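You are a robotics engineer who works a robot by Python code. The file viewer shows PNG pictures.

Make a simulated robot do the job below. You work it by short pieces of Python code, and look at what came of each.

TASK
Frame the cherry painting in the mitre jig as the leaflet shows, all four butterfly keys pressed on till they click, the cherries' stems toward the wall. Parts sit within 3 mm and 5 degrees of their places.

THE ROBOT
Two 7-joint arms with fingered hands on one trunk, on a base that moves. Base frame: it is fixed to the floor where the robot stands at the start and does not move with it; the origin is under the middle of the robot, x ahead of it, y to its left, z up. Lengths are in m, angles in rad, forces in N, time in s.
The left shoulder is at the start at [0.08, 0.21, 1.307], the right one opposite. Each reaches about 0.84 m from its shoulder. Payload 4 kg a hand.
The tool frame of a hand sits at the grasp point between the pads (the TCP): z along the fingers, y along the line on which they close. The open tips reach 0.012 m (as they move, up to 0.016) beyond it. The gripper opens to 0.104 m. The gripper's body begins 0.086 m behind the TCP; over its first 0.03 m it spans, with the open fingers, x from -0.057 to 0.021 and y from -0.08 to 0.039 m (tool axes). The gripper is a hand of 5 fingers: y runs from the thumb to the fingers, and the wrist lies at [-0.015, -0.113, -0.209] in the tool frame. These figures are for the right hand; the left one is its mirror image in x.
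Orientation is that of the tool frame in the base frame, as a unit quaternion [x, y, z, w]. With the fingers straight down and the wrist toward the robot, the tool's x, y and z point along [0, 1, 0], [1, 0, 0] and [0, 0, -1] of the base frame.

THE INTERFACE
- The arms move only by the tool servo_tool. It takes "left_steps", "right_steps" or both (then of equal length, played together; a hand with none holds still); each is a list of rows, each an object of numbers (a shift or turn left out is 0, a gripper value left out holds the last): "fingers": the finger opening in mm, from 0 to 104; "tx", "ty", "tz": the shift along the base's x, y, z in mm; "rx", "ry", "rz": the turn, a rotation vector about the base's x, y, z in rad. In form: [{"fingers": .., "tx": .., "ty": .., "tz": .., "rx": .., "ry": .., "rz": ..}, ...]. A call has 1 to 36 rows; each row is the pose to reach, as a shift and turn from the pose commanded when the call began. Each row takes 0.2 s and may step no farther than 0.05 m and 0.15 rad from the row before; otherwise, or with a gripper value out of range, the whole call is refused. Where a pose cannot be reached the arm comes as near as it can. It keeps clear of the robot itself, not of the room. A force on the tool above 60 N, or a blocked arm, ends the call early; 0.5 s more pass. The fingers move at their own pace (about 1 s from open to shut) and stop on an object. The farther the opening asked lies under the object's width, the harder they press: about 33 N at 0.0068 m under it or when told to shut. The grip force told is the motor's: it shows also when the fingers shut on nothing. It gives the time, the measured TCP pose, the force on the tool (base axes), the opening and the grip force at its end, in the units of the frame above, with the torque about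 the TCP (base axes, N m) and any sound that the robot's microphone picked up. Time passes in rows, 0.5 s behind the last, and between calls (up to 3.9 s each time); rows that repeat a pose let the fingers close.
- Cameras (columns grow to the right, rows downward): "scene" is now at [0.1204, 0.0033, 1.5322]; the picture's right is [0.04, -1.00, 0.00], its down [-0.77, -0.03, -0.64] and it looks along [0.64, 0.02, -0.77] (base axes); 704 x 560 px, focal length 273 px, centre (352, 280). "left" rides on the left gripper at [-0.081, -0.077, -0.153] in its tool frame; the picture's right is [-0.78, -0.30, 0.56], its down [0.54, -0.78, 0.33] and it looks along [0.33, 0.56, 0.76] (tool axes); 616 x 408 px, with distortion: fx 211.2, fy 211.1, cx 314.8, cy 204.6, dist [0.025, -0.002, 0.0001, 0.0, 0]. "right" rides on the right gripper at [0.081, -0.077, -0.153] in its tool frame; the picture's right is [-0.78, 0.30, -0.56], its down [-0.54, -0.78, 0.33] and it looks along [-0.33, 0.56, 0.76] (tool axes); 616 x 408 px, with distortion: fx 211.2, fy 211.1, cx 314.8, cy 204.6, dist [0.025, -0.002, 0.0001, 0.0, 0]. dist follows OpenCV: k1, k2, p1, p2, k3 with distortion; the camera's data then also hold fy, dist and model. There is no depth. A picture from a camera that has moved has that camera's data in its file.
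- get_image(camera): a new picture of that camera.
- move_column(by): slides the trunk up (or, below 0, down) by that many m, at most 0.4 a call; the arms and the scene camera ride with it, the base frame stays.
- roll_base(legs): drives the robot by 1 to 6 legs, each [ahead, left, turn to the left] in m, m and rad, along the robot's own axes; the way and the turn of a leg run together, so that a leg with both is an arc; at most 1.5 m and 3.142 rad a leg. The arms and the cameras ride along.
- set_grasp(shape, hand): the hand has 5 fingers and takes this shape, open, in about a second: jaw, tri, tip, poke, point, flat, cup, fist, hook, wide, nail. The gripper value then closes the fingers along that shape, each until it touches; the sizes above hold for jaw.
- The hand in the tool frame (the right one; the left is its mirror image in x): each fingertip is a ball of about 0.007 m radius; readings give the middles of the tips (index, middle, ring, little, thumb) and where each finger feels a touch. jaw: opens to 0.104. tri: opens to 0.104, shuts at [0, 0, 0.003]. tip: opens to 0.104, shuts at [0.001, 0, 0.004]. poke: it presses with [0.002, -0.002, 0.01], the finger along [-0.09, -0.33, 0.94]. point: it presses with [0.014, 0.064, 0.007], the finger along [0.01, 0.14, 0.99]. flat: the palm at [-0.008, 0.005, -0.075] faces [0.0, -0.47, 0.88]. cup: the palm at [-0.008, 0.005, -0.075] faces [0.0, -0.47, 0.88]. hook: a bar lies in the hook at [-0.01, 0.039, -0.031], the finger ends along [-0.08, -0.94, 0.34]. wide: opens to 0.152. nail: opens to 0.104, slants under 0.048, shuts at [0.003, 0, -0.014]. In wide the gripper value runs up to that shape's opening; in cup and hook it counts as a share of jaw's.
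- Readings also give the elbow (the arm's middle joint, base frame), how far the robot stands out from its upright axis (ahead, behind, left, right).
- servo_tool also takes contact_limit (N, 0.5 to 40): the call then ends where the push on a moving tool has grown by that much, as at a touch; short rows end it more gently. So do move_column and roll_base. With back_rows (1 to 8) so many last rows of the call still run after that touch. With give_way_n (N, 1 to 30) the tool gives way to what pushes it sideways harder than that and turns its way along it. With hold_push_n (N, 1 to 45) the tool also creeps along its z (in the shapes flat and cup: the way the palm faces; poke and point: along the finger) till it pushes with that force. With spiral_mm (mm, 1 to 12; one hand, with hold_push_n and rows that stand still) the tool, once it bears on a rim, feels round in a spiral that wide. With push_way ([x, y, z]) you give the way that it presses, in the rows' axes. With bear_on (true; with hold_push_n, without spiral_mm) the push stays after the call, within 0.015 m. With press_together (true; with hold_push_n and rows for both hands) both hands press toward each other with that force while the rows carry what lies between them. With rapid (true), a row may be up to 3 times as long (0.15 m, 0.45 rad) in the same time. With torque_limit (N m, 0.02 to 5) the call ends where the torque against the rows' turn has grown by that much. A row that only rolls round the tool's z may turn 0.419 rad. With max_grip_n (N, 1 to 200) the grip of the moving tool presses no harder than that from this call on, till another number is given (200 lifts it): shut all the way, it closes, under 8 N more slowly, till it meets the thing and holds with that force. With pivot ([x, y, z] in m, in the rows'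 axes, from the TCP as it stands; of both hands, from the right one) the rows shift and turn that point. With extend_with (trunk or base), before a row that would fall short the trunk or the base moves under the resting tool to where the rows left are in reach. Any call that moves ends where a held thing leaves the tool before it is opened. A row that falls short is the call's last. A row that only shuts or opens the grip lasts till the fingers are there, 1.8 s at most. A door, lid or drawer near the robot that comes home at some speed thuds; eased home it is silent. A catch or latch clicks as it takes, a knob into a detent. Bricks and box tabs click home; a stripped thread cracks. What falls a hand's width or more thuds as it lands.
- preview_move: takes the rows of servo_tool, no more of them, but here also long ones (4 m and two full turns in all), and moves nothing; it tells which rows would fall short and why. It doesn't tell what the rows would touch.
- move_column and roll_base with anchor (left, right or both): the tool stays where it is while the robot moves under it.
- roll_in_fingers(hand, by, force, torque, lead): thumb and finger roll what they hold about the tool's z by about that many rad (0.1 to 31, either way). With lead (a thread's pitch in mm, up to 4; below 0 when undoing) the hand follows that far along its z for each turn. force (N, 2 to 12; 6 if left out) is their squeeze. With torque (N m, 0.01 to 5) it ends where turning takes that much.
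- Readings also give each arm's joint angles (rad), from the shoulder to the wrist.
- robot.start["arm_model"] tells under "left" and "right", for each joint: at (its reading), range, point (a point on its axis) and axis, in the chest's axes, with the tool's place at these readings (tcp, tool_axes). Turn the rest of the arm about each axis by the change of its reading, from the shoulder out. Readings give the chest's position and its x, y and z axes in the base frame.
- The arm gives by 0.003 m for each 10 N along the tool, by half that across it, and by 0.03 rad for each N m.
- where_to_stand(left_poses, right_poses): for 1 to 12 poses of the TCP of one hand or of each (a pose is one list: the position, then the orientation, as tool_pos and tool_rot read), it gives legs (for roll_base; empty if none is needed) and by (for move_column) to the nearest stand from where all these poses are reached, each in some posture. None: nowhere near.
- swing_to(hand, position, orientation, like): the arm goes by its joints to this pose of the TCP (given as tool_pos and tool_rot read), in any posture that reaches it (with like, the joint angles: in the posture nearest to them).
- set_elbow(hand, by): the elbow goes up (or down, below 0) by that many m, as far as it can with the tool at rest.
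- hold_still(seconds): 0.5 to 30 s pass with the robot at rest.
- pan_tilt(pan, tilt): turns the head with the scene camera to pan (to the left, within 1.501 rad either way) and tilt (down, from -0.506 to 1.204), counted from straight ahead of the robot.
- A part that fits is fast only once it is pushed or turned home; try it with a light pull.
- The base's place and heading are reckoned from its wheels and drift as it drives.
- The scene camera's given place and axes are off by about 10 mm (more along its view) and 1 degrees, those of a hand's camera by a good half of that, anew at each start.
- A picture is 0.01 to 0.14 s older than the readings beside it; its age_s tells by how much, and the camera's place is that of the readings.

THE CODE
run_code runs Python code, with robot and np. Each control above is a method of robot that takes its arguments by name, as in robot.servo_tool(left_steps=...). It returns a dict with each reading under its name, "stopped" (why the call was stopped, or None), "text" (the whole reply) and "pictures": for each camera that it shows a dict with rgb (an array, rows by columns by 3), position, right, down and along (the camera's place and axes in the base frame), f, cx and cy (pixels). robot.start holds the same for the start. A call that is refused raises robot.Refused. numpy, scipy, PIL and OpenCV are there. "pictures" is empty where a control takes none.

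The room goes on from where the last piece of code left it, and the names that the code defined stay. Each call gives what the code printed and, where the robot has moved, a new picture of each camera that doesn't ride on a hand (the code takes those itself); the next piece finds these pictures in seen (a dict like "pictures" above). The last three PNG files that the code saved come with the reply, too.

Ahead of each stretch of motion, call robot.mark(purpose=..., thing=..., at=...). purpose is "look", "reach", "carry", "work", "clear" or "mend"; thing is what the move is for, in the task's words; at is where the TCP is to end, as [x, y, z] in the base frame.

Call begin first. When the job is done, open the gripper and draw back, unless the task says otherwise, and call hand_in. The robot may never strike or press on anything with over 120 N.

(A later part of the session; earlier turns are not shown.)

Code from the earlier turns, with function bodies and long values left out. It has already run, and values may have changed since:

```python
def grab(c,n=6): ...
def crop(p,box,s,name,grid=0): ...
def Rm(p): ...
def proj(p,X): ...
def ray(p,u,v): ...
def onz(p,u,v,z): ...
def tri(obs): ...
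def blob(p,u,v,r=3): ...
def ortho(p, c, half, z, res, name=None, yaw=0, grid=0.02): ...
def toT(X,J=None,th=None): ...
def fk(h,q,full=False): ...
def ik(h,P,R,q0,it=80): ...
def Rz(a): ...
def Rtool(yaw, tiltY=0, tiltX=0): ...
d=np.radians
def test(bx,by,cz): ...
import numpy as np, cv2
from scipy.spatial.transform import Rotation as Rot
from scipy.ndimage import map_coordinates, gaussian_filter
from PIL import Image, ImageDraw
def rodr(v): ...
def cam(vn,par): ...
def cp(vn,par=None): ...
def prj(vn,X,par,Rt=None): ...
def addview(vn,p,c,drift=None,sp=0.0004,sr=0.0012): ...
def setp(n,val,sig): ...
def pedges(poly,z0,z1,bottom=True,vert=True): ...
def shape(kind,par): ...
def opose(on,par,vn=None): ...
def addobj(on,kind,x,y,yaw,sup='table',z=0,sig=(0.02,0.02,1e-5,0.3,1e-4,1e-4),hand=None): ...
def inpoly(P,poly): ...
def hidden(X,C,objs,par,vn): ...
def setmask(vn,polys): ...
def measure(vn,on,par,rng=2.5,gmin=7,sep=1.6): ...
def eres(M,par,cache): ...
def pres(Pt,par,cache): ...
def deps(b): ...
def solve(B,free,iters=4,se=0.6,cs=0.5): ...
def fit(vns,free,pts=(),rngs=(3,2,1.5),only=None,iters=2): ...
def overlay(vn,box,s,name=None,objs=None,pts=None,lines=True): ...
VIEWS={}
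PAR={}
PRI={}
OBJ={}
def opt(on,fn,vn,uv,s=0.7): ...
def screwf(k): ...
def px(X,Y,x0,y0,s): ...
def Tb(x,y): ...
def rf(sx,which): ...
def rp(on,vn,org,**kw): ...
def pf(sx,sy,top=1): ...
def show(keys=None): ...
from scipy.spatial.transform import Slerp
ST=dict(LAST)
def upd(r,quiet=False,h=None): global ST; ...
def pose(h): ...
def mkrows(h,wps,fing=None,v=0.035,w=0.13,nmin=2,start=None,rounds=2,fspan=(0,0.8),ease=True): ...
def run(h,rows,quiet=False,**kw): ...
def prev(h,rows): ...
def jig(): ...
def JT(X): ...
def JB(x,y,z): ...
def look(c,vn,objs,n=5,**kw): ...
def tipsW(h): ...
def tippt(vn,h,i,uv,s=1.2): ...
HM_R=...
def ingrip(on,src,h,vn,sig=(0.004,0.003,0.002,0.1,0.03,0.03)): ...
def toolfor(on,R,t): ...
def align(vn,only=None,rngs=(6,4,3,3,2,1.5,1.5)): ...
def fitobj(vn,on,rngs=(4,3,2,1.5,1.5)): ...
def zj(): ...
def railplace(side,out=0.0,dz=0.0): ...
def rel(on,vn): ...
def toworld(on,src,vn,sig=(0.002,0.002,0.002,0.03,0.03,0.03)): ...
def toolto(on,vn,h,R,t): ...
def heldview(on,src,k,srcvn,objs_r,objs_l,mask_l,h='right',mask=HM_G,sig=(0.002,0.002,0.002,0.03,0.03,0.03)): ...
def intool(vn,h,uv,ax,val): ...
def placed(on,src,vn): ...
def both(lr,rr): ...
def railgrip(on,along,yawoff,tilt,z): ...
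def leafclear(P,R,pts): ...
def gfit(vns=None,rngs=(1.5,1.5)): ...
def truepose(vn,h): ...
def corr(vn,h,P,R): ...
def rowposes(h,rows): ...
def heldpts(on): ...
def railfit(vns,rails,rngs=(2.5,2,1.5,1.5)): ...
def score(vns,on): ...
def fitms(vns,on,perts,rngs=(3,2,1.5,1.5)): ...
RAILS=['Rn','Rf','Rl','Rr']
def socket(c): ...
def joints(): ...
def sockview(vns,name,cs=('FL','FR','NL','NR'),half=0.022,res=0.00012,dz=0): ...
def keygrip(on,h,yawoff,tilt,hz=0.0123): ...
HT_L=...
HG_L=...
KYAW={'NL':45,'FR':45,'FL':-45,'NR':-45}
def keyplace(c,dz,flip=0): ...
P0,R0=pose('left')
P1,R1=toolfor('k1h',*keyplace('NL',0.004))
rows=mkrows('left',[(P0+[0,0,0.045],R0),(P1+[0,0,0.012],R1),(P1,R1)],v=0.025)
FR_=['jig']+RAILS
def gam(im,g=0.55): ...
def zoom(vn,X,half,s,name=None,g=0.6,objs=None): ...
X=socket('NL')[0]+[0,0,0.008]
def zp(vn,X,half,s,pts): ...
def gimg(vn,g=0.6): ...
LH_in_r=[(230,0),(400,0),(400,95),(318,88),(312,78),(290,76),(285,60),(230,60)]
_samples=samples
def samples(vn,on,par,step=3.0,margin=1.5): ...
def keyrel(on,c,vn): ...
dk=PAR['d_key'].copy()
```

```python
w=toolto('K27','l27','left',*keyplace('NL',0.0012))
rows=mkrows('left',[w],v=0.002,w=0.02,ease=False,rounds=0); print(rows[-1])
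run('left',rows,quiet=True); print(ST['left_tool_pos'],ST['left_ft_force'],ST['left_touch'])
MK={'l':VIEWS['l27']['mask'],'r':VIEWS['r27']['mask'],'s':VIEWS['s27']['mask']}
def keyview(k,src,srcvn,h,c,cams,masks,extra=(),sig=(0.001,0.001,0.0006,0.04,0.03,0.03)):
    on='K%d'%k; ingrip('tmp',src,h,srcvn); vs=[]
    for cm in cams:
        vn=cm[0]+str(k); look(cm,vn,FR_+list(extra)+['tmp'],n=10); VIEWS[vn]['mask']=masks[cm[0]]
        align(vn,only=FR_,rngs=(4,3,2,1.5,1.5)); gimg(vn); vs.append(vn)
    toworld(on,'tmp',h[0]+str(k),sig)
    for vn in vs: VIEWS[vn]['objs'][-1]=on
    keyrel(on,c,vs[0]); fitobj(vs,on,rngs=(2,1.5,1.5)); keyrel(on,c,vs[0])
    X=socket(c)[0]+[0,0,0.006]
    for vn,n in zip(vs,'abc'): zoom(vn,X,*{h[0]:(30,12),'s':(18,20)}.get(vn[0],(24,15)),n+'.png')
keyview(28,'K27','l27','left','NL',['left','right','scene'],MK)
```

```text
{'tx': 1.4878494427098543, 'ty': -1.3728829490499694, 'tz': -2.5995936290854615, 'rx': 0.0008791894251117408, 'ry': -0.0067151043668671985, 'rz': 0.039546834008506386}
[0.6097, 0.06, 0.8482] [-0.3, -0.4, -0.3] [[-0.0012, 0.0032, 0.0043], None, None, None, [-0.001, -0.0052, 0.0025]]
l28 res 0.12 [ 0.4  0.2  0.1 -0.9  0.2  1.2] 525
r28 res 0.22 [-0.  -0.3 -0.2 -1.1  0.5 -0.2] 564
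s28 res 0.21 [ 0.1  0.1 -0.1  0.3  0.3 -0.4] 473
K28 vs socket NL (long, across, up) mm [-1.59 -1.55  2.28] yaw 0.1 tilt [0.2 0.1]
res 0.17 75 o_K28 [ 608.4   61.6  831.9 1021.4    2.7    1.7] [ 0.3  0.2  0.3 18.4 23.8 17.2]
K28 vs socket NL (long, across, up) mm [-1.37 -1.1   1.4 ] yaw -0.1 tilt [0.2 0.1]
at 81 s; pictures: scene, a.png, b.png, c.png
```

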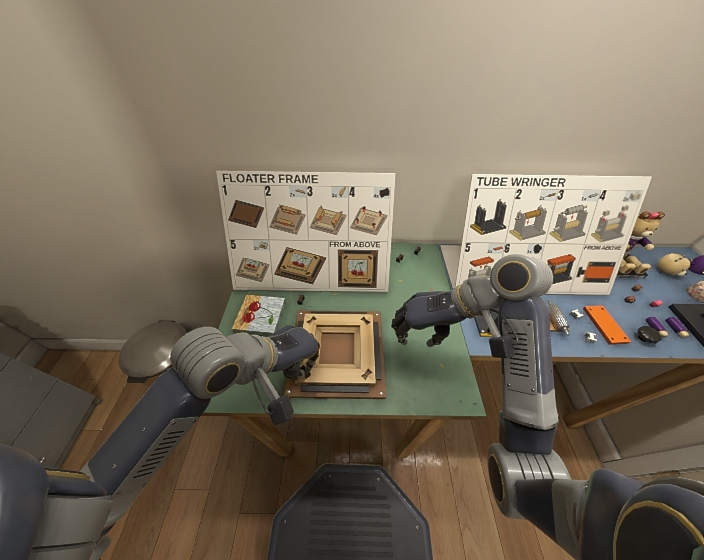

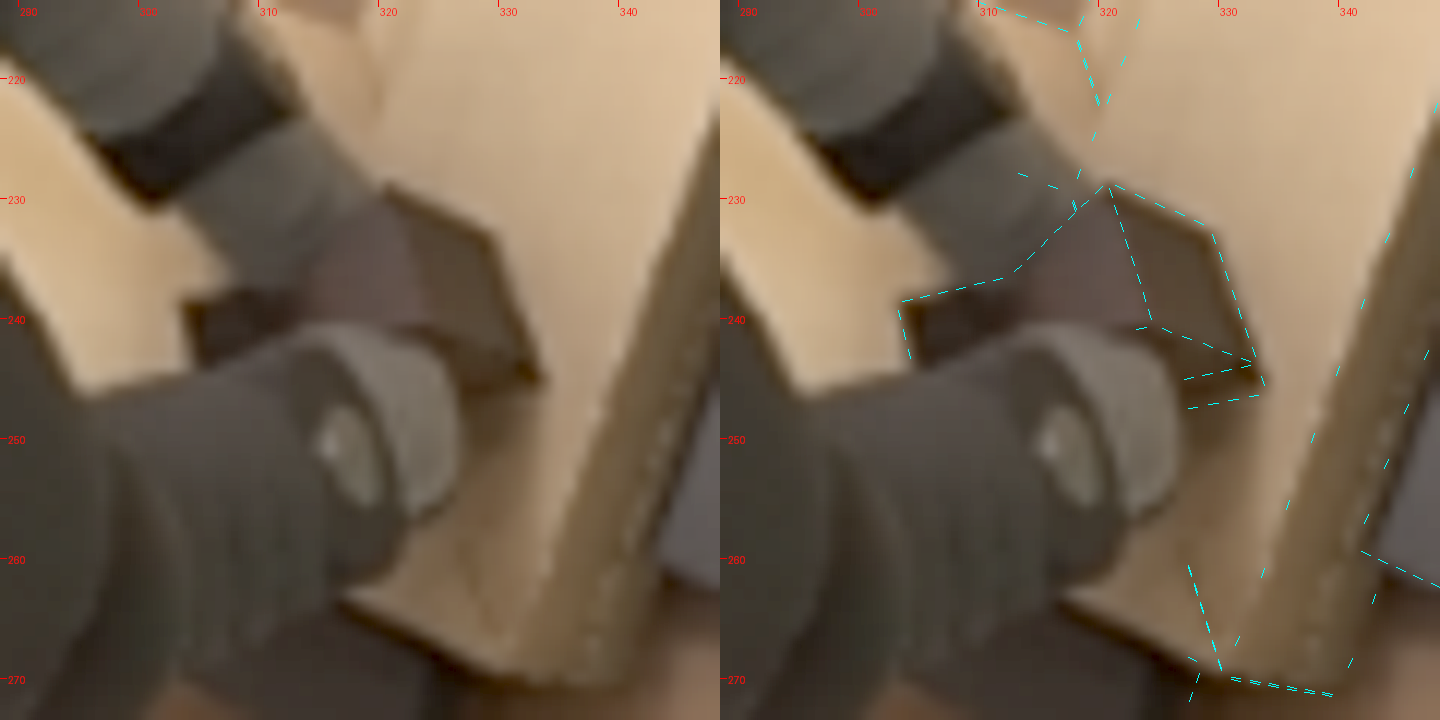

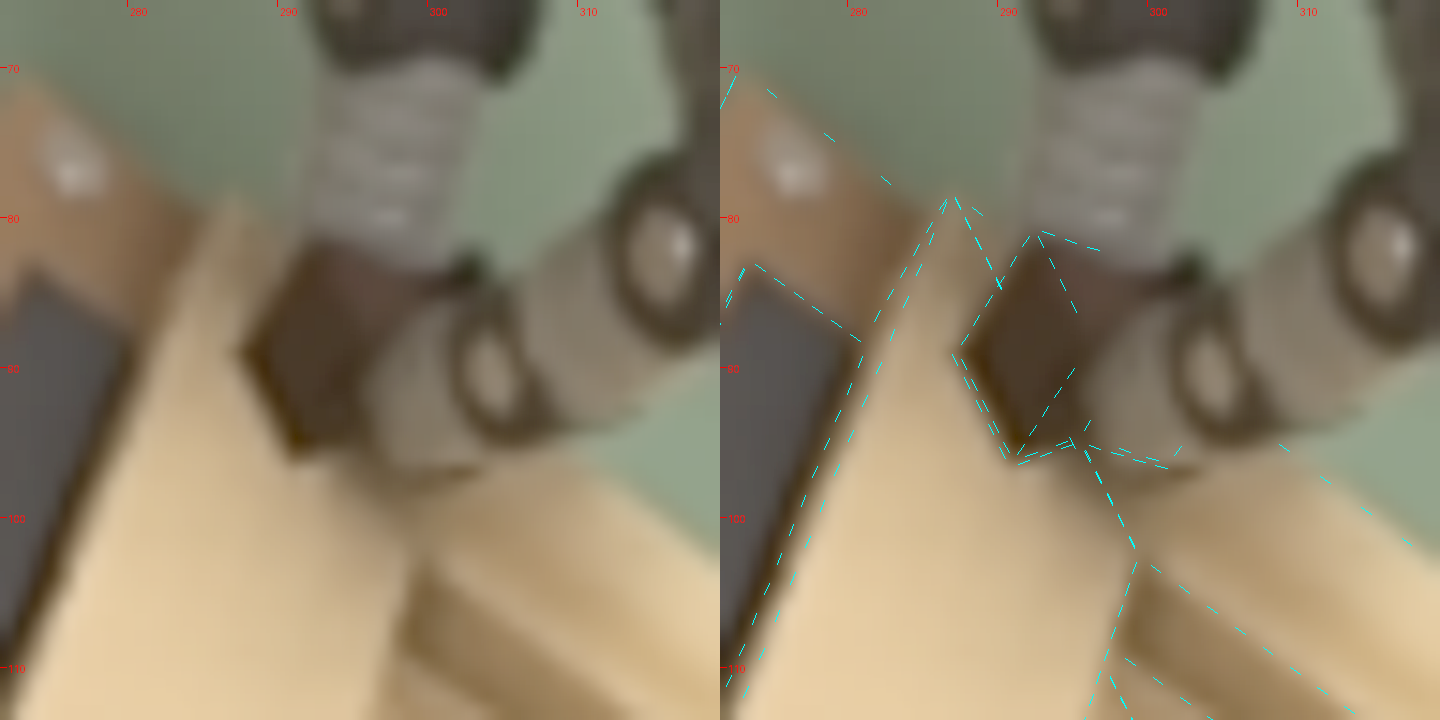

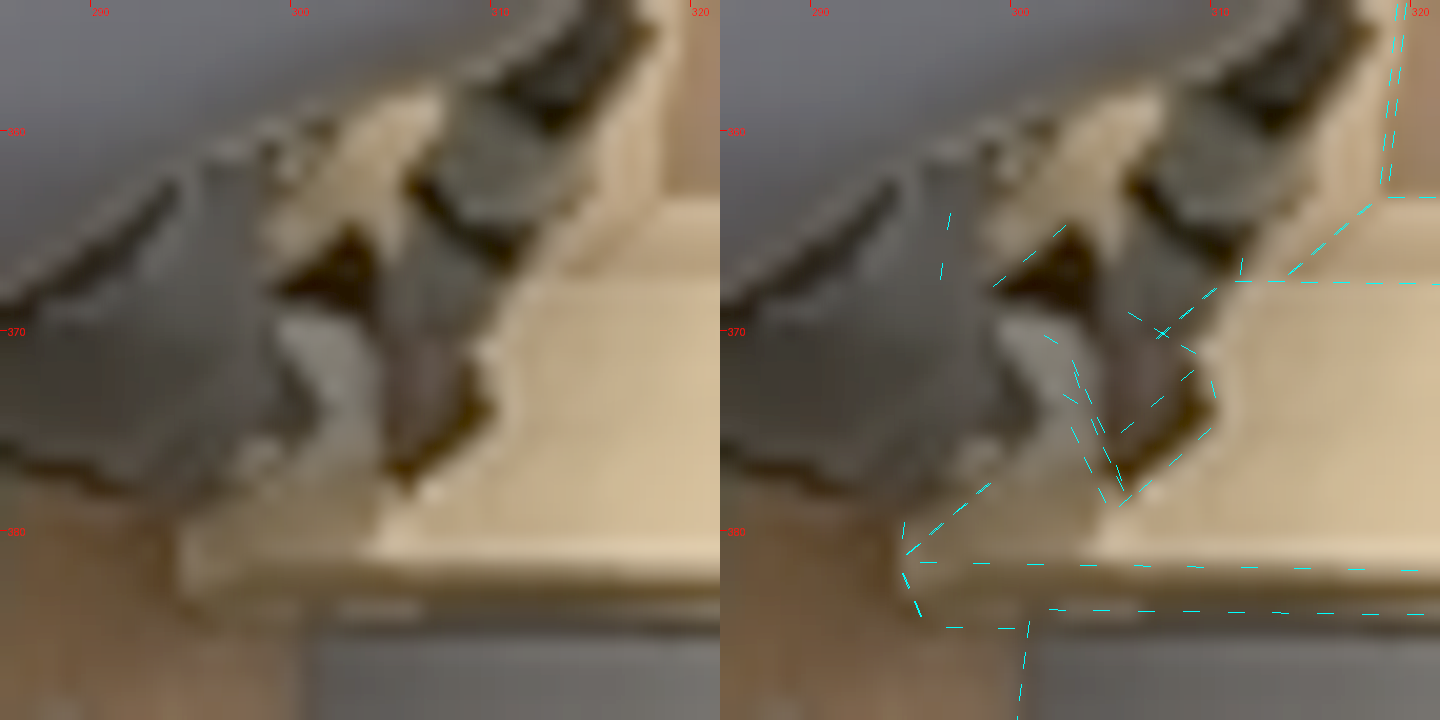

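```python
w=toolto('K28','l28','left',*keyplace('NL',0.0011))
rows=mkrows('left',[w],v=0.002,w=0.02,ease=False,rounds=0); print(rows[-1])
run('left',rows)
keyview(29,'K28','l28','left','NL',['left','right','scene'],MK)
```

```text
{'tx': -0.2778416732929223, 'ty': 1.7488838859644056, 'tz': -0.29864123334533144, 'rx': 4.392107441479795e-06, 'ry': -0.00320491691782713, 'rz': 0.0012070096800763318}
t 81.4 stopped: None
   left_tool_pos: [0.6082, 0.064, 0.8472]
   left_tool_rot: [0.858, 0.513, 0.005, 0.0]
   left_ft_force: [0.4, 0.8, -0.4]
   left_moment: [-0.01, 0.01, -0.01]
   left_grip_width: 0.0038
   left_finger_force: 10.0
   left_shape: tip
   left_fingertips: [[-0.0007, 0.0067, 0.0045], [0.0092, -0.002, -0.058], [0.0254, -0.0042, -0.0665], [0.0369, -0.0058, -0.0705], [-0.0005, -0.0099, 0.0028]]
   left_touch: [[-0.0009, 0.0028, 0.0036], -, -, -, [-0.0012, -0.0058, 0.0036]]
   left_joint angles: [1.621, 0.531, -2.014, 2.271, 0.536, -1.318, -0.04]
   left_elbow: [0.276, 0.256, 0.9237]
   left joints allow a turn about the tool's z of: [3.84, -3.316]
l29 res 0.14 [ 1.1  0.   0.6 -0.8 -1.3  0.4] 536
r29 res 0.22 [-0.1 -0.4 -0.2 -1.1  0.7 -0.2] 564
s29 res 0.19 [ 0.   0.  -0.1  0.2  0.2 -0.3] 475
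K29 vs socket NL (long, across, up) mm [1.98 1.03 1.06] yaw 0.4 tilt [-0.1 -0.3]
res 0.18 73 o_K29 [ 607.9   64.6  831.  1030.1    2.9  -19.2] [ 0.3  0.2  0.3 18.2 24.1 17.7]
K29 vs socket NL (long, across, up) mm [0.87 0.9  0.52] yaw 0.4 tilt [ 0.2 -1.1]
at 81 s; pictures: scene, a.png, b.png, c.png
```

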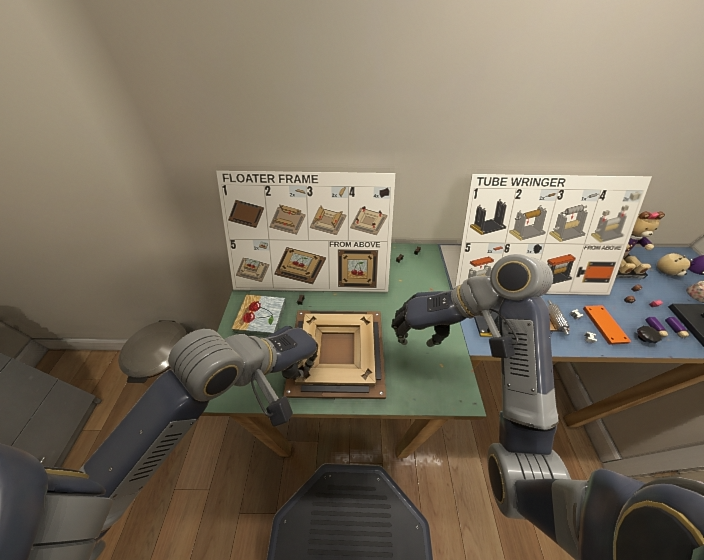

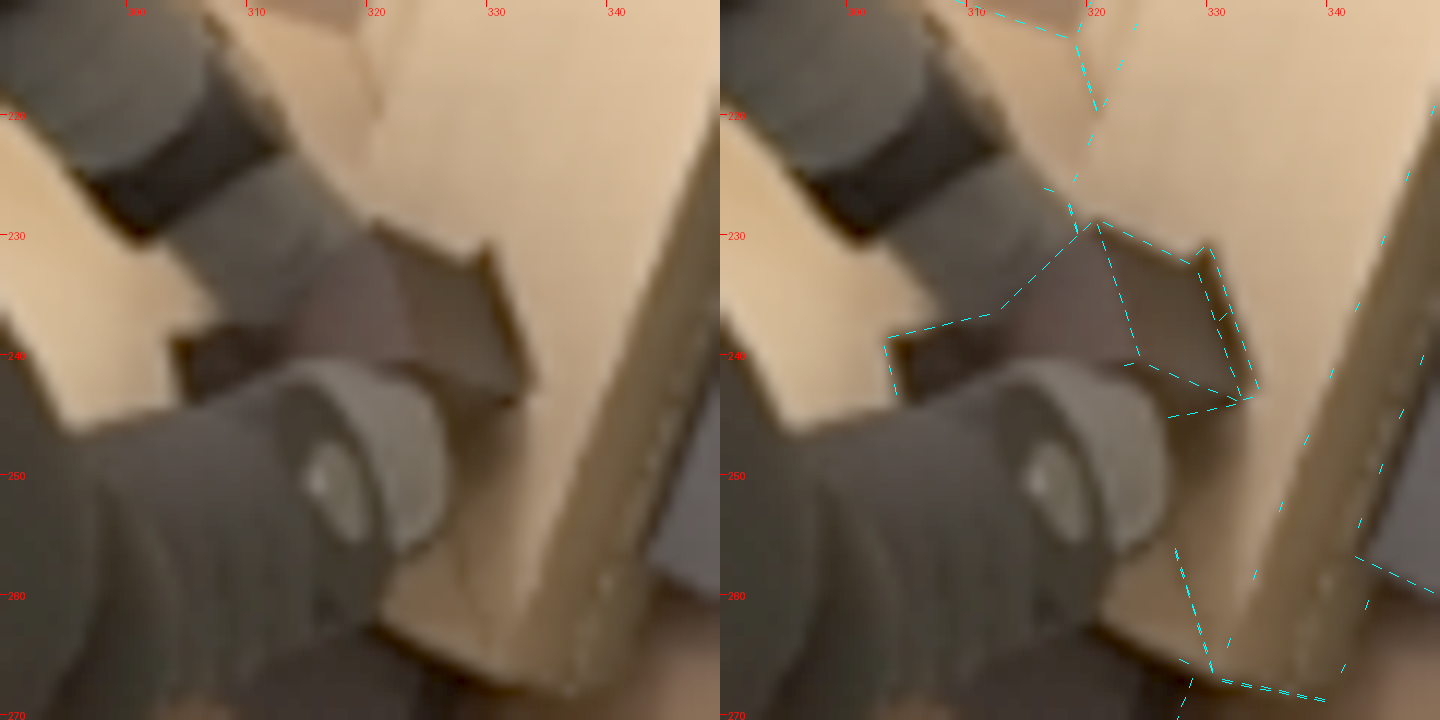

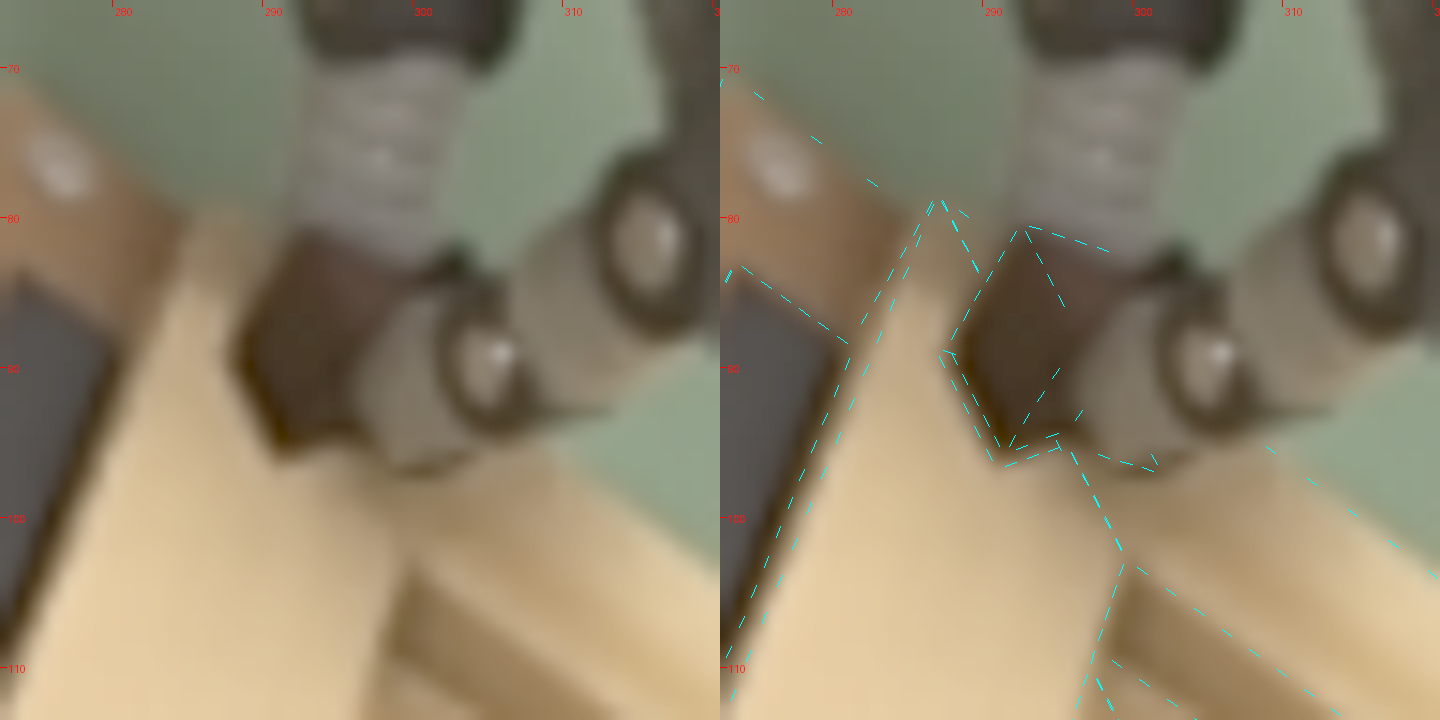

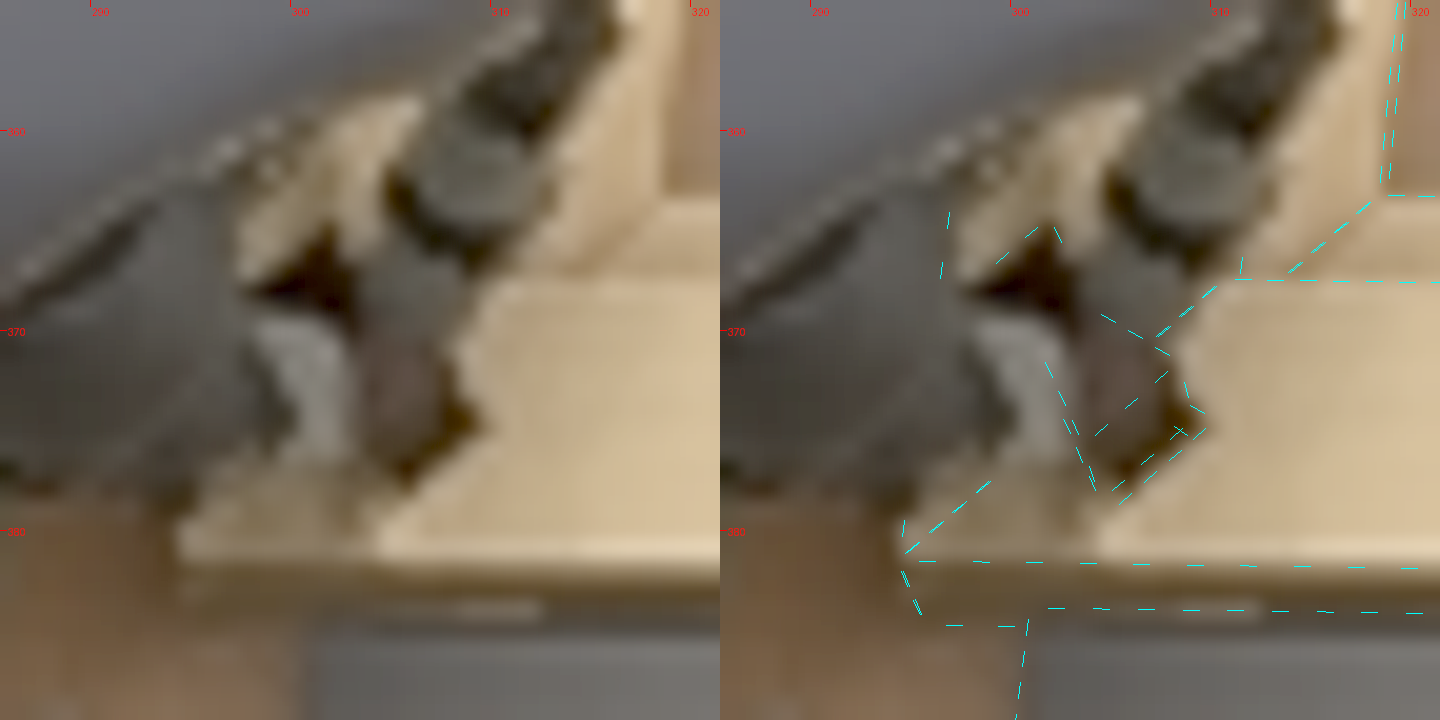

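```python
# tool pose consistent with each hand picture
MOUNT={}
for h in ('left','right'):
    L=[(v['tool'][h][0].T@(v['p']['position']-v['tool'][h][1]),v['tool'][h][0].T@v['R']) for v in VIEWS.values() if v['cam']==h and 'tool' in v]
    MOUNT[h]=(np.median([a for a,b in L],0),Rot.from_matrix([b for a,b in L]).mean().as_matrix()); print(h,MOUNT[h][0],np.std([a for a,b in L],0))
def fixtool(vn):
    v=VIEWS[vn]; h=v['cam']
    if h in MOUNT and 'tool' in v:
        Rt=v['R']@MOUNT[h][1].T; v['tool'][h]=(Rt,v['p']['position']-Rt@MOUNT[h][0])
for vn in VIEWS: fixtool(vn)
_look=look
def look(c,vn,objs,n=5,**kw): _look(c,vn,objs,n,**kw); fixtool(vn)
Rs,ts=keyplace('NL',0); dl=Rs@np.array([-0.6,-0.5,0])
b=dict(tx=float(dl[0]),ty=float(dl[1]))
rows=[dict(b,tz=z) for z in (0,-0.6,-1.4,-2.4,-3.4,-4.4)]
run('left',rows,contact_limit=2)
keyview(30,'K29','l29','left','NL',['left','right','scene'],MK)
```

```text
left [-0.0816 -0.0763 -0.1535] [0.0004 0.0008 0.0005]
right [ 0.0819 -0.0761 -0.1531] [0.001  0.0011 0.0006]
t 83.4 stopped: stopped in row 6 (left hand): the force on the tool changed by as much as was asked; the commanded pose now lies on the row's line, as far along as the tool got
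   left_tool_pos: [0.6093, 0.0629, 0.8427]
   left_tool_rot: [0.858, 0.513, 0.005, 0.0]
   left_ft_force: [-0.6, 0.2, 1.1]
   left_moment: [-0.04, 0.02, 0.04]
   left_grip_width: 0.0042
   left_finger_force: 10.3
   left_shape: tip
   left_fingertips: [[-0.0007, 0.0067, 0.0045], [0.0092, -0.002, -0.058], [0.0254, -0.0042, -0.0665], [0.0369, -0.0058, -0.0705], [-0.0005, -0.0099, 0.0028]]
   left_touch: [[-0.002, 0.0042, 0.005], -, -, -, [-0.0014, -0.0051, 0.0025]]
   left_joint angles: [1.573, 0.592, -2.014, 2.265, 0.546, -1.272, 0.021]
   left_elbow: [0.2779, 0.2756, 0.9335]
   left joints allow a turn about the tool's z of: [3.84, -1.571]
   stopped in row 6 (left hand): the force on the tool changed by as much as was asked; the commanded pose now lies on the row's line, as far along as the tool got
l30 res 0.13 [ 1.  -0.1  0.3 -0.6 -1.   0.4] 525
r30 res 0.22 [ 0.  -0.1  0.1 -0.2  0.5 -0.4] 558
s30 res 0.17 [ 0.   0.  -0.   0.2  0.1 -0. ] 476
K30 vs socket NL (long, across, up) mm [ 0.6  -1.01 -2.44] yaw 0.4 tilt [ 0.1 -1. ]
res 0.18 59 o_K30 [ 608.4   63.4  827.4 1050.3   -6.3  -25.4] [ 0.3  0.3  0.4 20.1 22.3 20.6]
K30 vs socket NL (long, across, up) mm [ 0.09 -0.19 -3.06] yaw 1.6 tilt [-0.4 -1.5]
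at 83 s; pictures: scene, a.png, b.png, c.png
```

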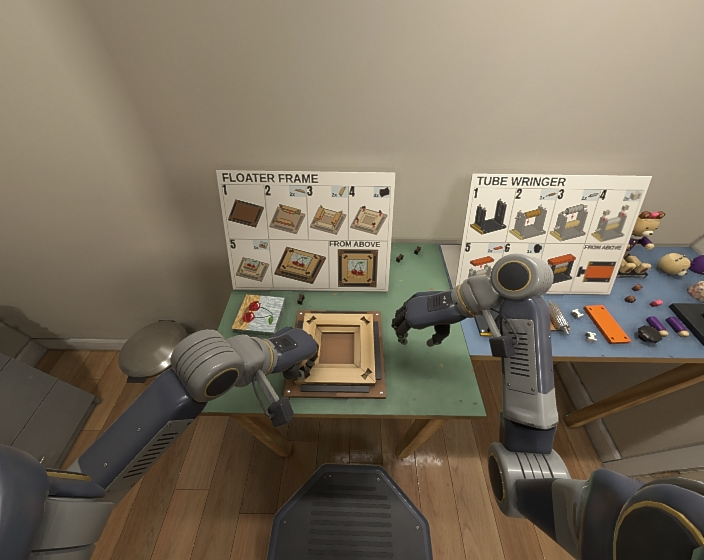

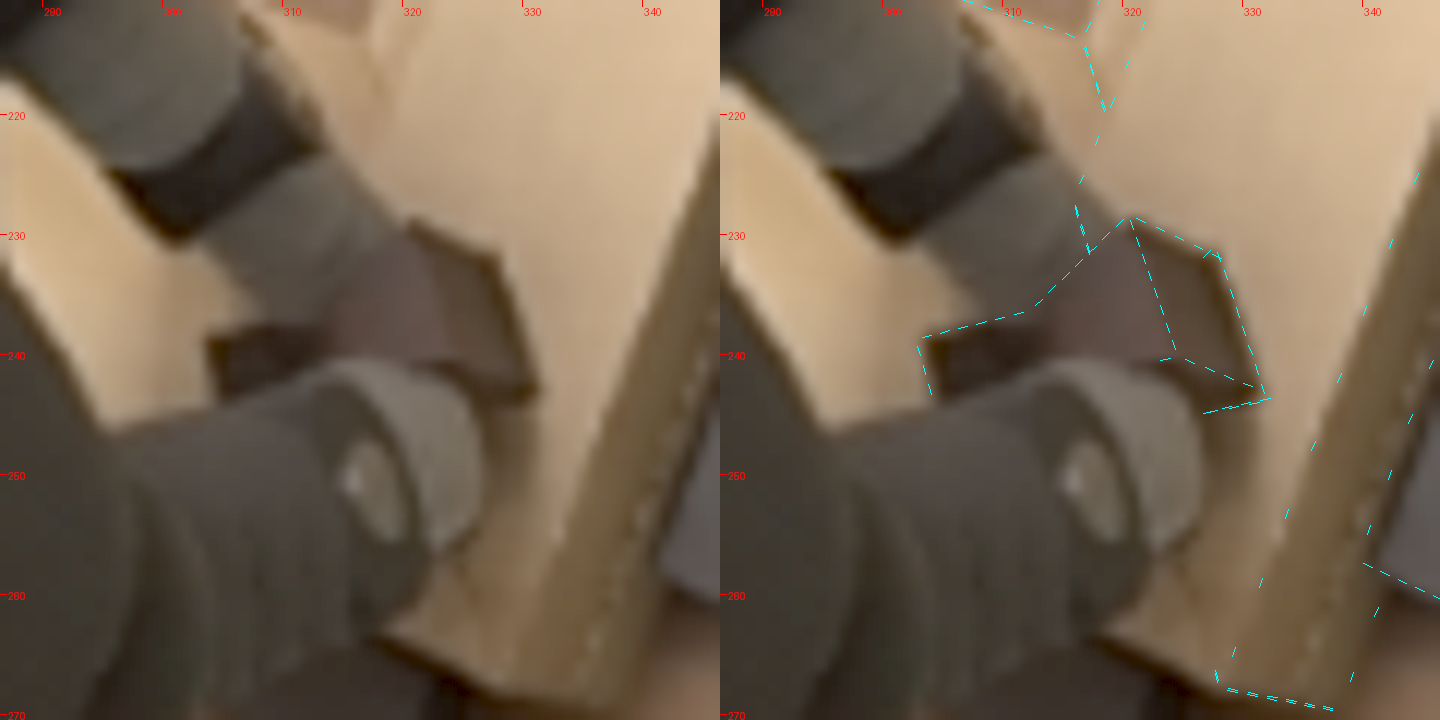

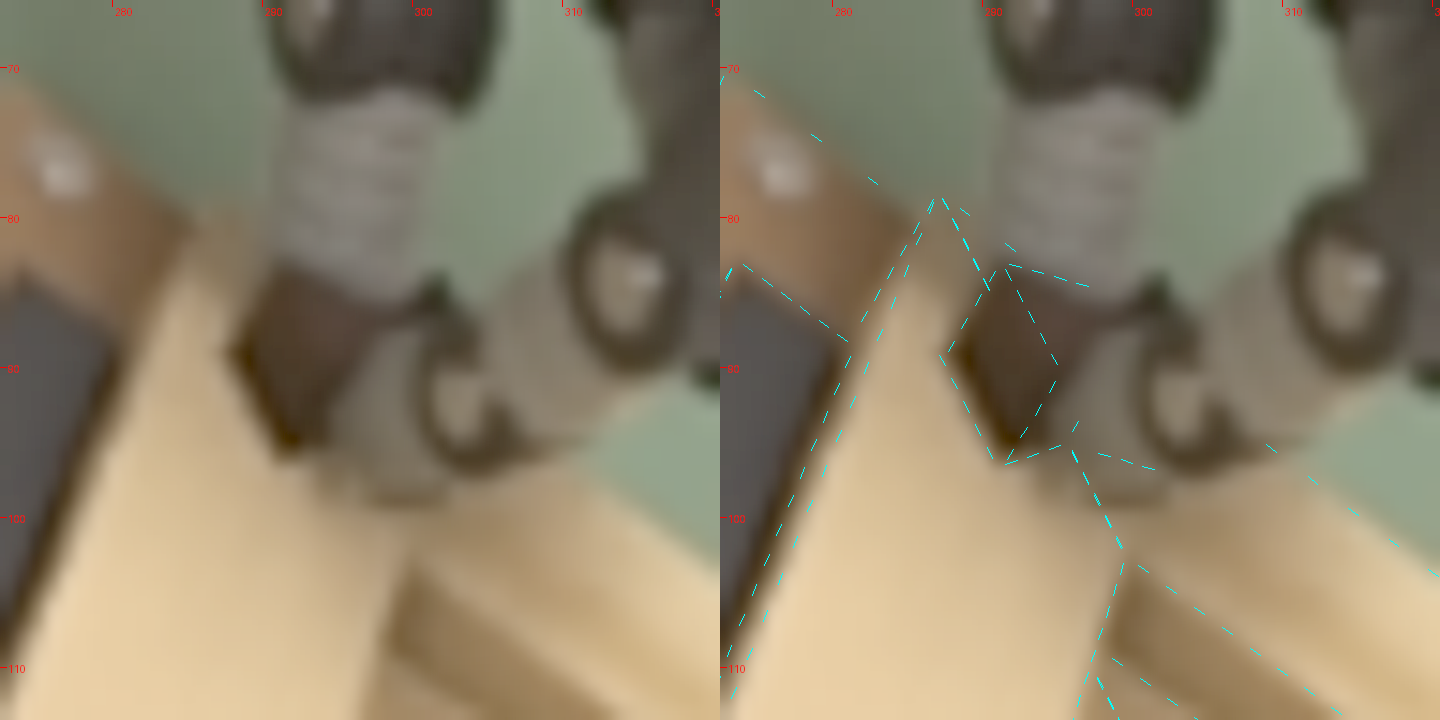

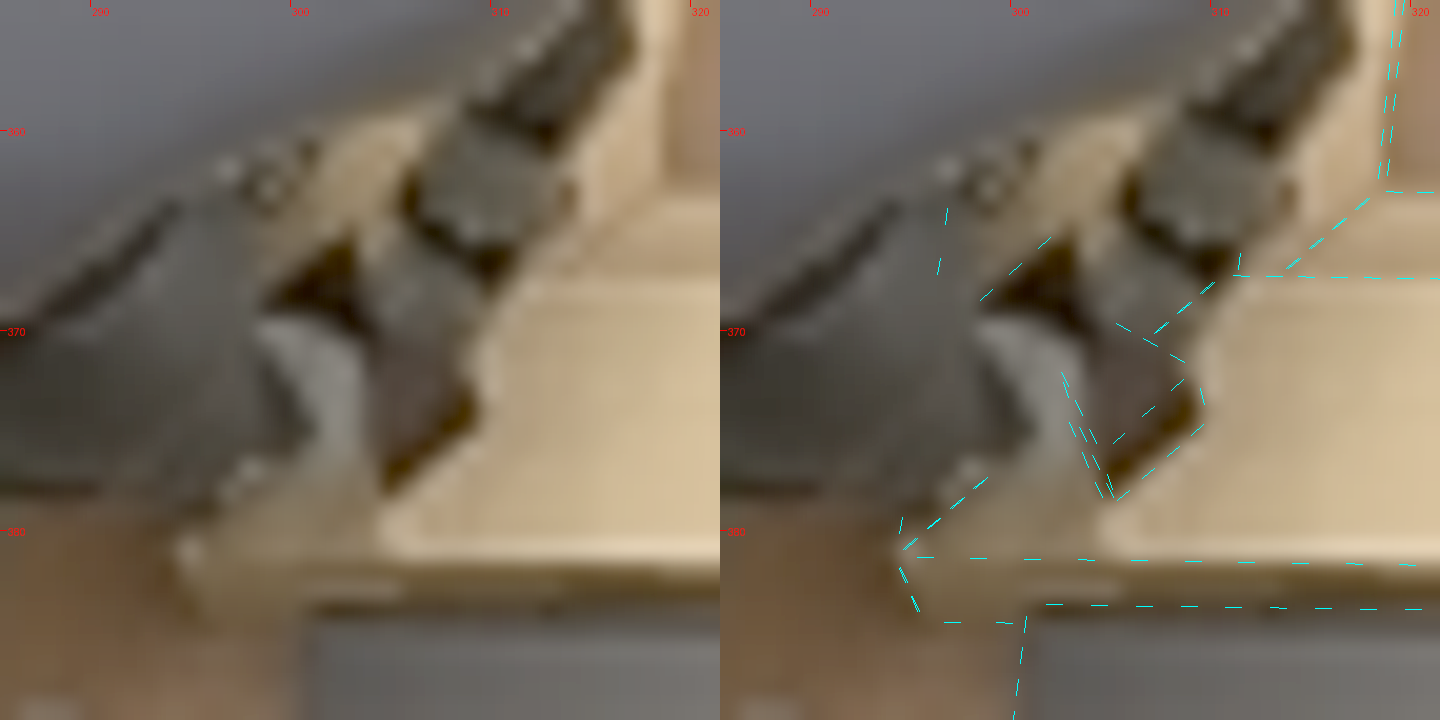

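```python
robot.mark(purpose='work',thing='first butterfly key',at=list(socket('NL')[0]+[0,0,0.017]))
run('left',[dict(fingers=14,tz=0.5),dict(fingers=14,tz=8),dict(fingers=14,tz=14)])
def keyin(on,c,dz):
    R,t=keyplace(c,dz); OBJ[on]=dict(kind='key',on=None,hand=None); setp('o_'+on,[*t,np.arctan2(R[1,0],R[0,0]),0,0],(0.0004,0.0004,0.005,0.02,0.04,0.04))
keyin('kNL','NL',-0.006)
look('left','l31',FR_+['kNL'],n=10); setmask('l31',[HT_L]); align('l31',only=FR_); gimg('l31')
look('right','r31',FR_+['kNL'],n=10); setmask('r31',[HM_R,[(230,0),(400,0),(400,95),(318,88),(305,80),(290,70),(285,60),(230,60)]]); align('r31',only=FR_); gimg('r31')
fitms(['l31','r31'],'kNL',[[0,0,z,0,0,0] for z in(-0.004,-0.002,0,0.002)],rngs=(2,1.5)); keyrel('kNL','NL','l31')
zoom('l31',X,30,12,'a.png'); zoom('r31',X,24,15,'b.png')
```

```text
t 85.3 stopped: None
   left_tool_pos: [0.6104, 0.0627, 0.8567]
   left_tool_rot: [0.858, 0.513, 0.005, 0.0]
   left_ft_force: [-0.2, 0.3, 0.5]
   left_moment: [0.0, 0.02, 0.02]
   left_grip_width: 0.0135
   left_finger_force: 0.0
   left_shape: tip
   left_fingertips: [[-0.0015, 0.0145, 0.0045], [0.0083, -0.0023, -0.0491], [0.0254, -0.0078, -0.0548], [0.0358, -0.0081, -0.0614], [0.0005, -0.0146, 0.0023]]
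   left_joint angles: [1.529, 0.579, -1.937, 2.293, 0.571, -1.337, 0.023]
   left_elbow: [0.2887, 0.2698, 0.9276]
   left joints allow a turn about the tool's z of: [3.84, -3.316]
l31 res 0.12 [-0.2 -0.5  1.  -1.8 -1.5 -0.6] 540
r31 res 0.22 [ 0.  -0.1  0.  -0.3  0.4 -0.4] 570
score 37.7 res 0.20 52 o_kNL [ 608.1   63.2  820.8 1034.6    7.9  -19.5] [ 0.3  0.3  0.3 15.  22.9 19.1]
kNL vs socket NL (long, across, up) mm [-0.18 -0.01 -9.69] yaw 0.7 tilt [ 0.5 -1.1]
at 85 s; pictures: scene, a.png, b.png
```

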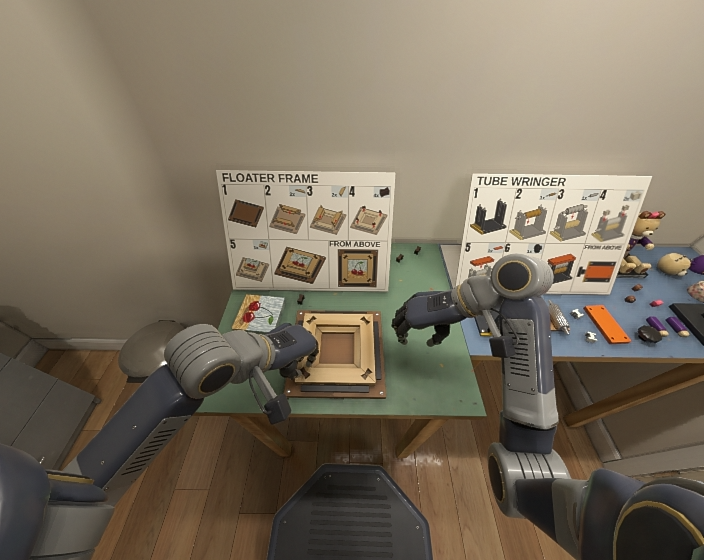

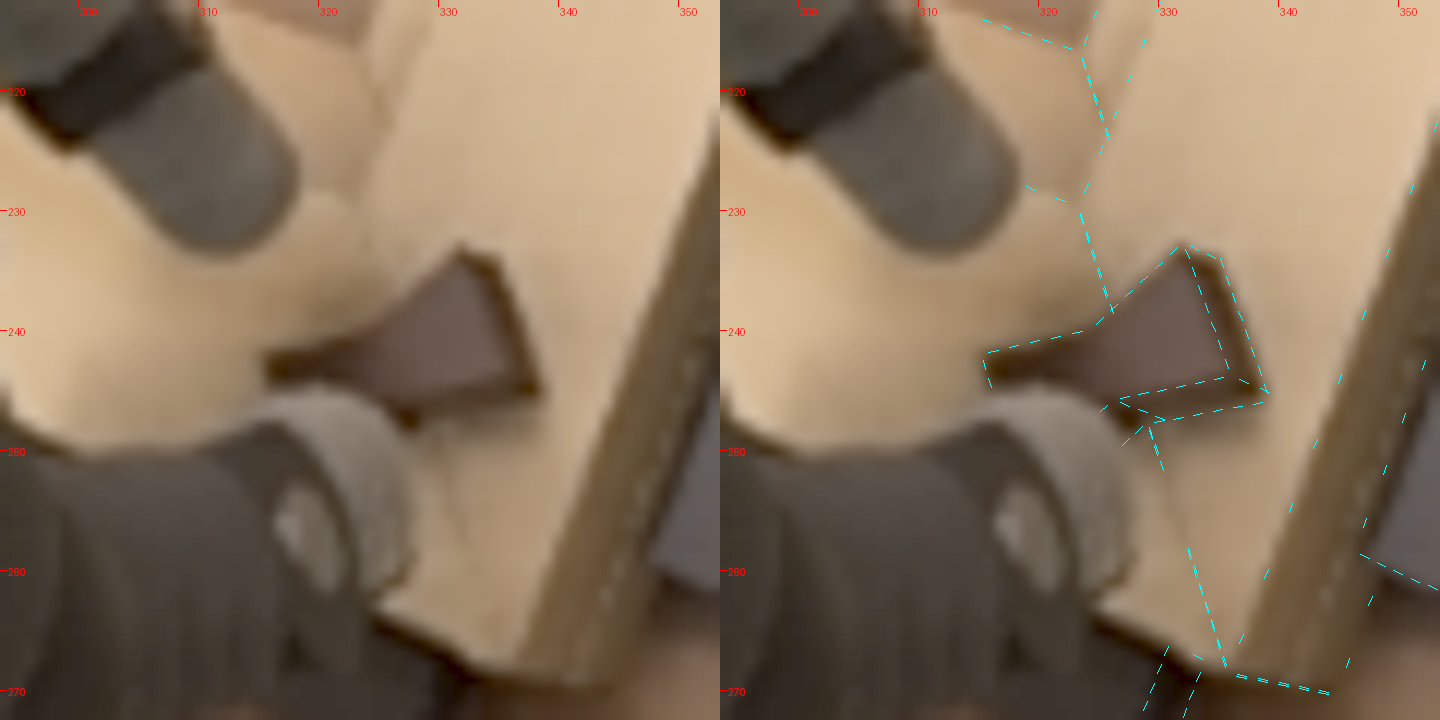

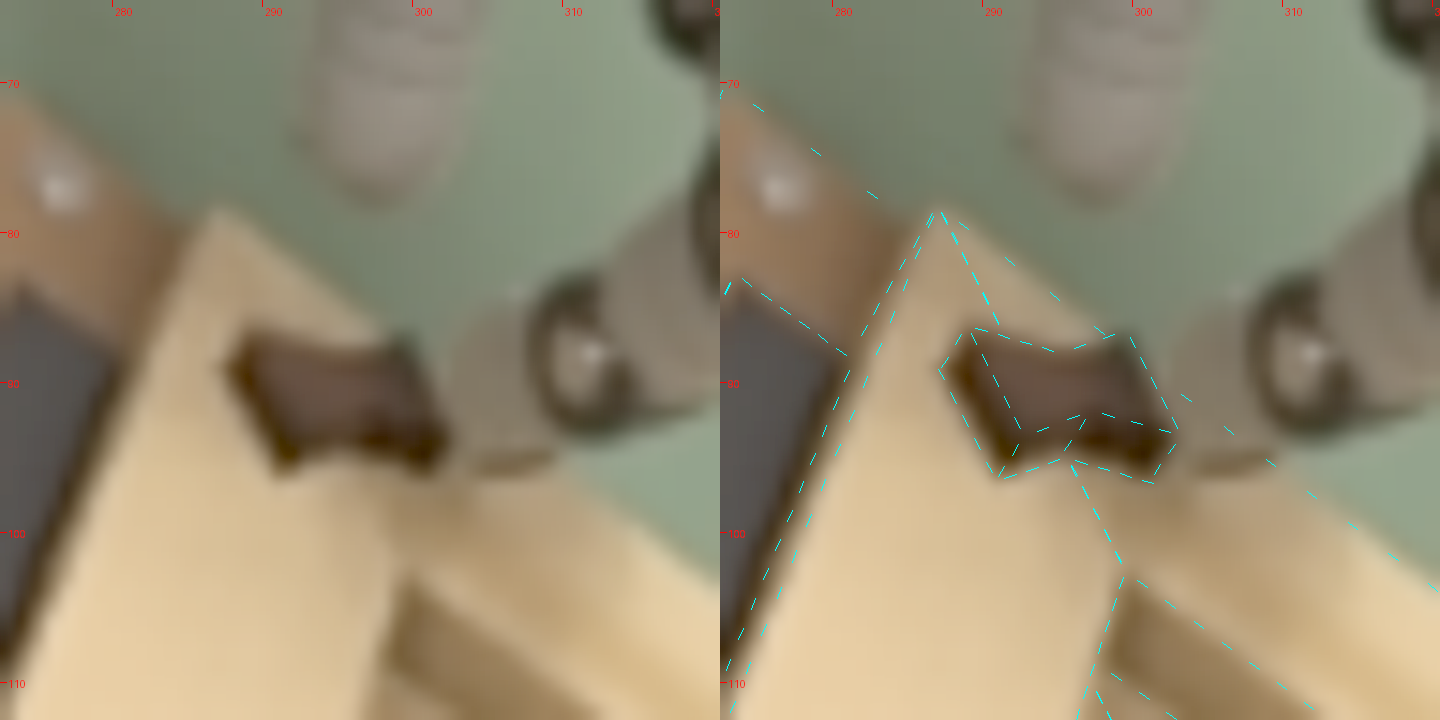

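```python
def pressrows(h,vn,on,depth=0.010,above=0.003):
    R,t=opose(on,PAR); top=t+R@np.array([0,0,PAR['d_key'][3]]); Pt,Rt=truepose(vn,h)
    tip=Pt+Rt@np.array(ST[h+'_fingertips'][0])-[0,0,0.0073]; dl=(top-tip)*1000
    b=dict(tx=float(dl[0]),ty=float(dl[1])); n=max(2,int(np.ceil(np.hypot(dl[0],dl[1])/5)))
    rows=[dict(tx=b['tx']*(i+1)/n,ty=b['ty']*(i+1)/n,tz=float(min(0,dl[2]+above*1000)*((i+1)/n)**2)) for i in range(n)]
    z=rows[-1]['tz']
    while z>dl[2]-depth*1000: z-=2.0; rows.append(dict(b,tz=float(z)))
    return rows
rows=pressrows('left','l31','kNL'); print(rows)
r=run('left',rows,contact_limit=20)
print([k for k in r if 'sound' in k], r['text'][-300:])
```

```text
[{'tx': -3.2775133526592173, 'ty': 2.017207514426363, 'tz': -0.3627266345434672}, {'tx': -6.555026705318435, 'ty': 4.034415028852726, 'tz': -1.4509065381738688}, {'tx': -9.832540057977653, 'ty': 6.051622543279088, 'tz': -3.2645397108912046}, {'tx': -13.11005341063687, 'ty': 8.068830057705451, 'tz': -5.803626152695475}, {'tx': -13.11005341063687, 'ty': 8.068830057705451, 'tz': -7.803626152695475}, {'tx': -13.11005341063687, 'ty': 8.068830057705451, 'tz': -9.803626152695475}, {'tx': -13.11005341063687, 'ty': 8.068830057705451, 'tz': -11.803626152695475}, {'tx': -13.11005341063687, 'ty': 8.068830057705451, 'tz': -13.803626152695475}, {'tx': -13.11005341063687, 'ty': 8.068830057705451, 'tz': -15.803626152695475}, {'tx': -13.11005341063687, 'ty': 8.068830057705451, 'tz': -17.803626152695475}, {'tx': -13.11005341063687, 'ty': 8.068830057705451, 'tz': -19.803626152695475}]
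t 88.3 stopped: stopped in row 11 (left hand): the force on the tool changed by as much as was asked; the commanded pose now lies on the row's line, as far along as the tool got
   left_tool_pos: [0.5971, 0.0695, 0.8472]
   left_tool_rot: [0.858, 0.514, 0.007, 0.003]
   left_ft_force: [-0.9, 0.0, 1.8]
   left_moment: [-0.03, -0.06, 0.02]
   left_grip_width: 0.0138
   left_finger_force: 0.2
   left_shape: tip
   left_fingertips: [[0.0004, 0.0185, 0.0045], [0.0083, -0.004, -0.0469], [0.0254, -0.0078, -0.0548], [0.0358, -0.0081, -0.0614], [0.0005, -0.0146, 0.0023]]
   left_touch: [[0.002, 0.0172, 0.0107], -, -, -, -]
   left_joint angles: [1.604, 0.703, -2.063, 2.306, 0.576, -1.201, 0.079]
   left_elbow: [0.2704, 0.301, 0.9556]
   left joints allow a turn about the tool's z of: [4.014, -1.396]
   heard: snap
   stopped in row 11 (left hand): the force on the tool changed by as much as was asked; the commanded pose now lies on the row's line, as far along as the tool got
[] 764]
chest axes: [[0.9762, 0.2169, -0.0015], [-0.2169, 0.9762, -0.0003], [0.0014, 0.0006, 1.0]]
head pan, tilt: [0.037, 0.869]
heard: snap
stopped in row 11 (left hand): the force on the tool changed by as much as was asked; the commanded pose now lies on the row's line, as far along as the tool got
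at 88 s; pictures: scene
```

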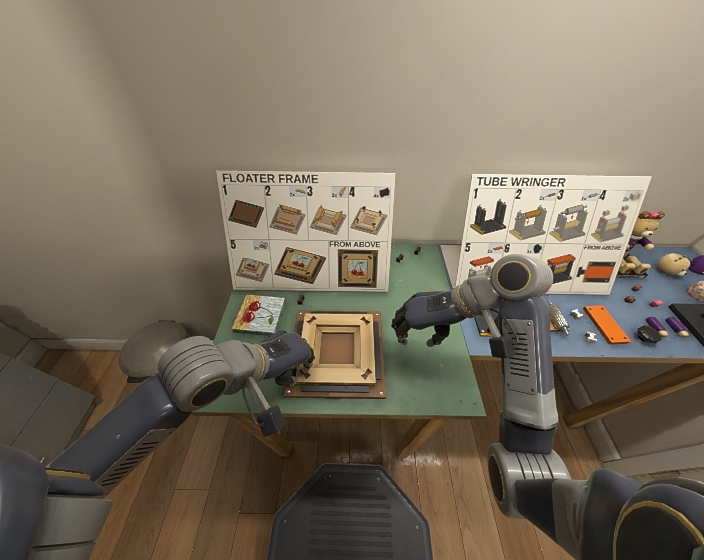

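```python
HPT=[((0,0.018,0.004),0.007),((0.003,0.032,-0.008),0.008),((0.005,0.043,-0.03),0.009),((0.008,0.035,-0.075),0.012),((-0.01,0.02,-0.03),0.01),((-0.026,0.017,-0.036),0.01),((-0.042,0.014,-0.045),0.01),((-0.045,0.025,-0.08),0.013),((0,-0.018,0.003),0.008),((0,-0.035,-0.02),0.01),((0,-0.05,-0.07),0.02),((-0.015,-0.04,-0.12),0.04),((-0.015,-0.072,-0.155),0.035),((-0.015,-0.113,-0.209),0.052),((0.081,-0.077,-0.153),0.028)]
HPTL=[((-q[0],q[1],q[2]),r_) for q,r_ in HPT]
for tl in (0,15,20,25,30):
    g2,Rg2=keygrip('k2','left',-np.pi/2,d(tl)); print(tl,leafclear(g2,Rg2,HPTL),JT(g2+Rg2@np.array([-0.081,-0.077,-0.153])))
g2,Rg2=keygrip('k2','left',-np.pi/2,d(22))
P0,R0=pose('left'); sl=Slerp([0,1],Rot.from_matrix([R0,Rg2]))
wps=[(P0+[0,0,0.025],R0),(g2+[0,0,0.05]+Rz(jig()[1])@np.array([-0.015,0,0]),sl(0.9).as_matrix()),(g2+[0,0,0.015],Rg2)]
rows=mkrows('left',wps,fing=18,v=0.035); prev('left',rows)
print([leafclear(P,R,HPTL).min() for P,R in rowposes('left',rows)])
prev('left',mkrows('left',[(g2+[0,0,0.05],Rg2),(socket('FL')[0]+[0,0,0.02],Rtool(jig()[1]+d(-135),d(22)))]))
```

```text
0 [ 27.  37.  50.  71.  33.  22.  12.  26.  22.  29.  42.  36.  54.  58. 141.] [0.0726 0.1903 0.9691]
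15 [ 27.  39.  56.  86.  42.  34.  29.  50.  22.  34.  57.  63.  89. 104. 160.] [0.0353 0.1963 0.9429]
20 [ 27.  39.  58.  90.  44.  38.  35.  58.  22.  35.  61.  71.  99. 117. 164.] [0.0245 0.198  0.9321]
25 [ 27.  40.  59.  93.  47.  42.  40.  65.  22.  37.  65.  79. 108. 130. 167.] [0.0147 0.1996 0.9204]
30 [ 27.  40.  60.  97.  49.  46.  45.  73.  22.  38.  69.  86. 117. 140. 168.] [0.0059 0.201  0.9079]
11 every row is in reach
left fingertips at the last pose, as now bent (base frame): [[0.8, 0.132, 0.825], [0.787, 0.152, 0.877], [0.799, 0.156, 0.89], [0.807, 0.157, 0.901], [0.797, 0.164, 0.827]]
[np.float64(218.0), np.float64(206.0), np.float64(191.0), np.float64(170.0), np.float64(149.0), np.float64(127.0), np.float64(106.0), np.float64(86.0), np.float64(70.0), np.float64(38.0), np.float64(30.0)]
15 every row is in reach
left fingertips at the last pose, as now bent (base frame): [[0.726, 0.079, 0.845], [0.726, 0.103, 0.896], [0.739, 0.099, 0.91], [0.746, 0.095, 0.92], [0.742, 0.107, 0.847]]
at 88 s; pictures: scene
```

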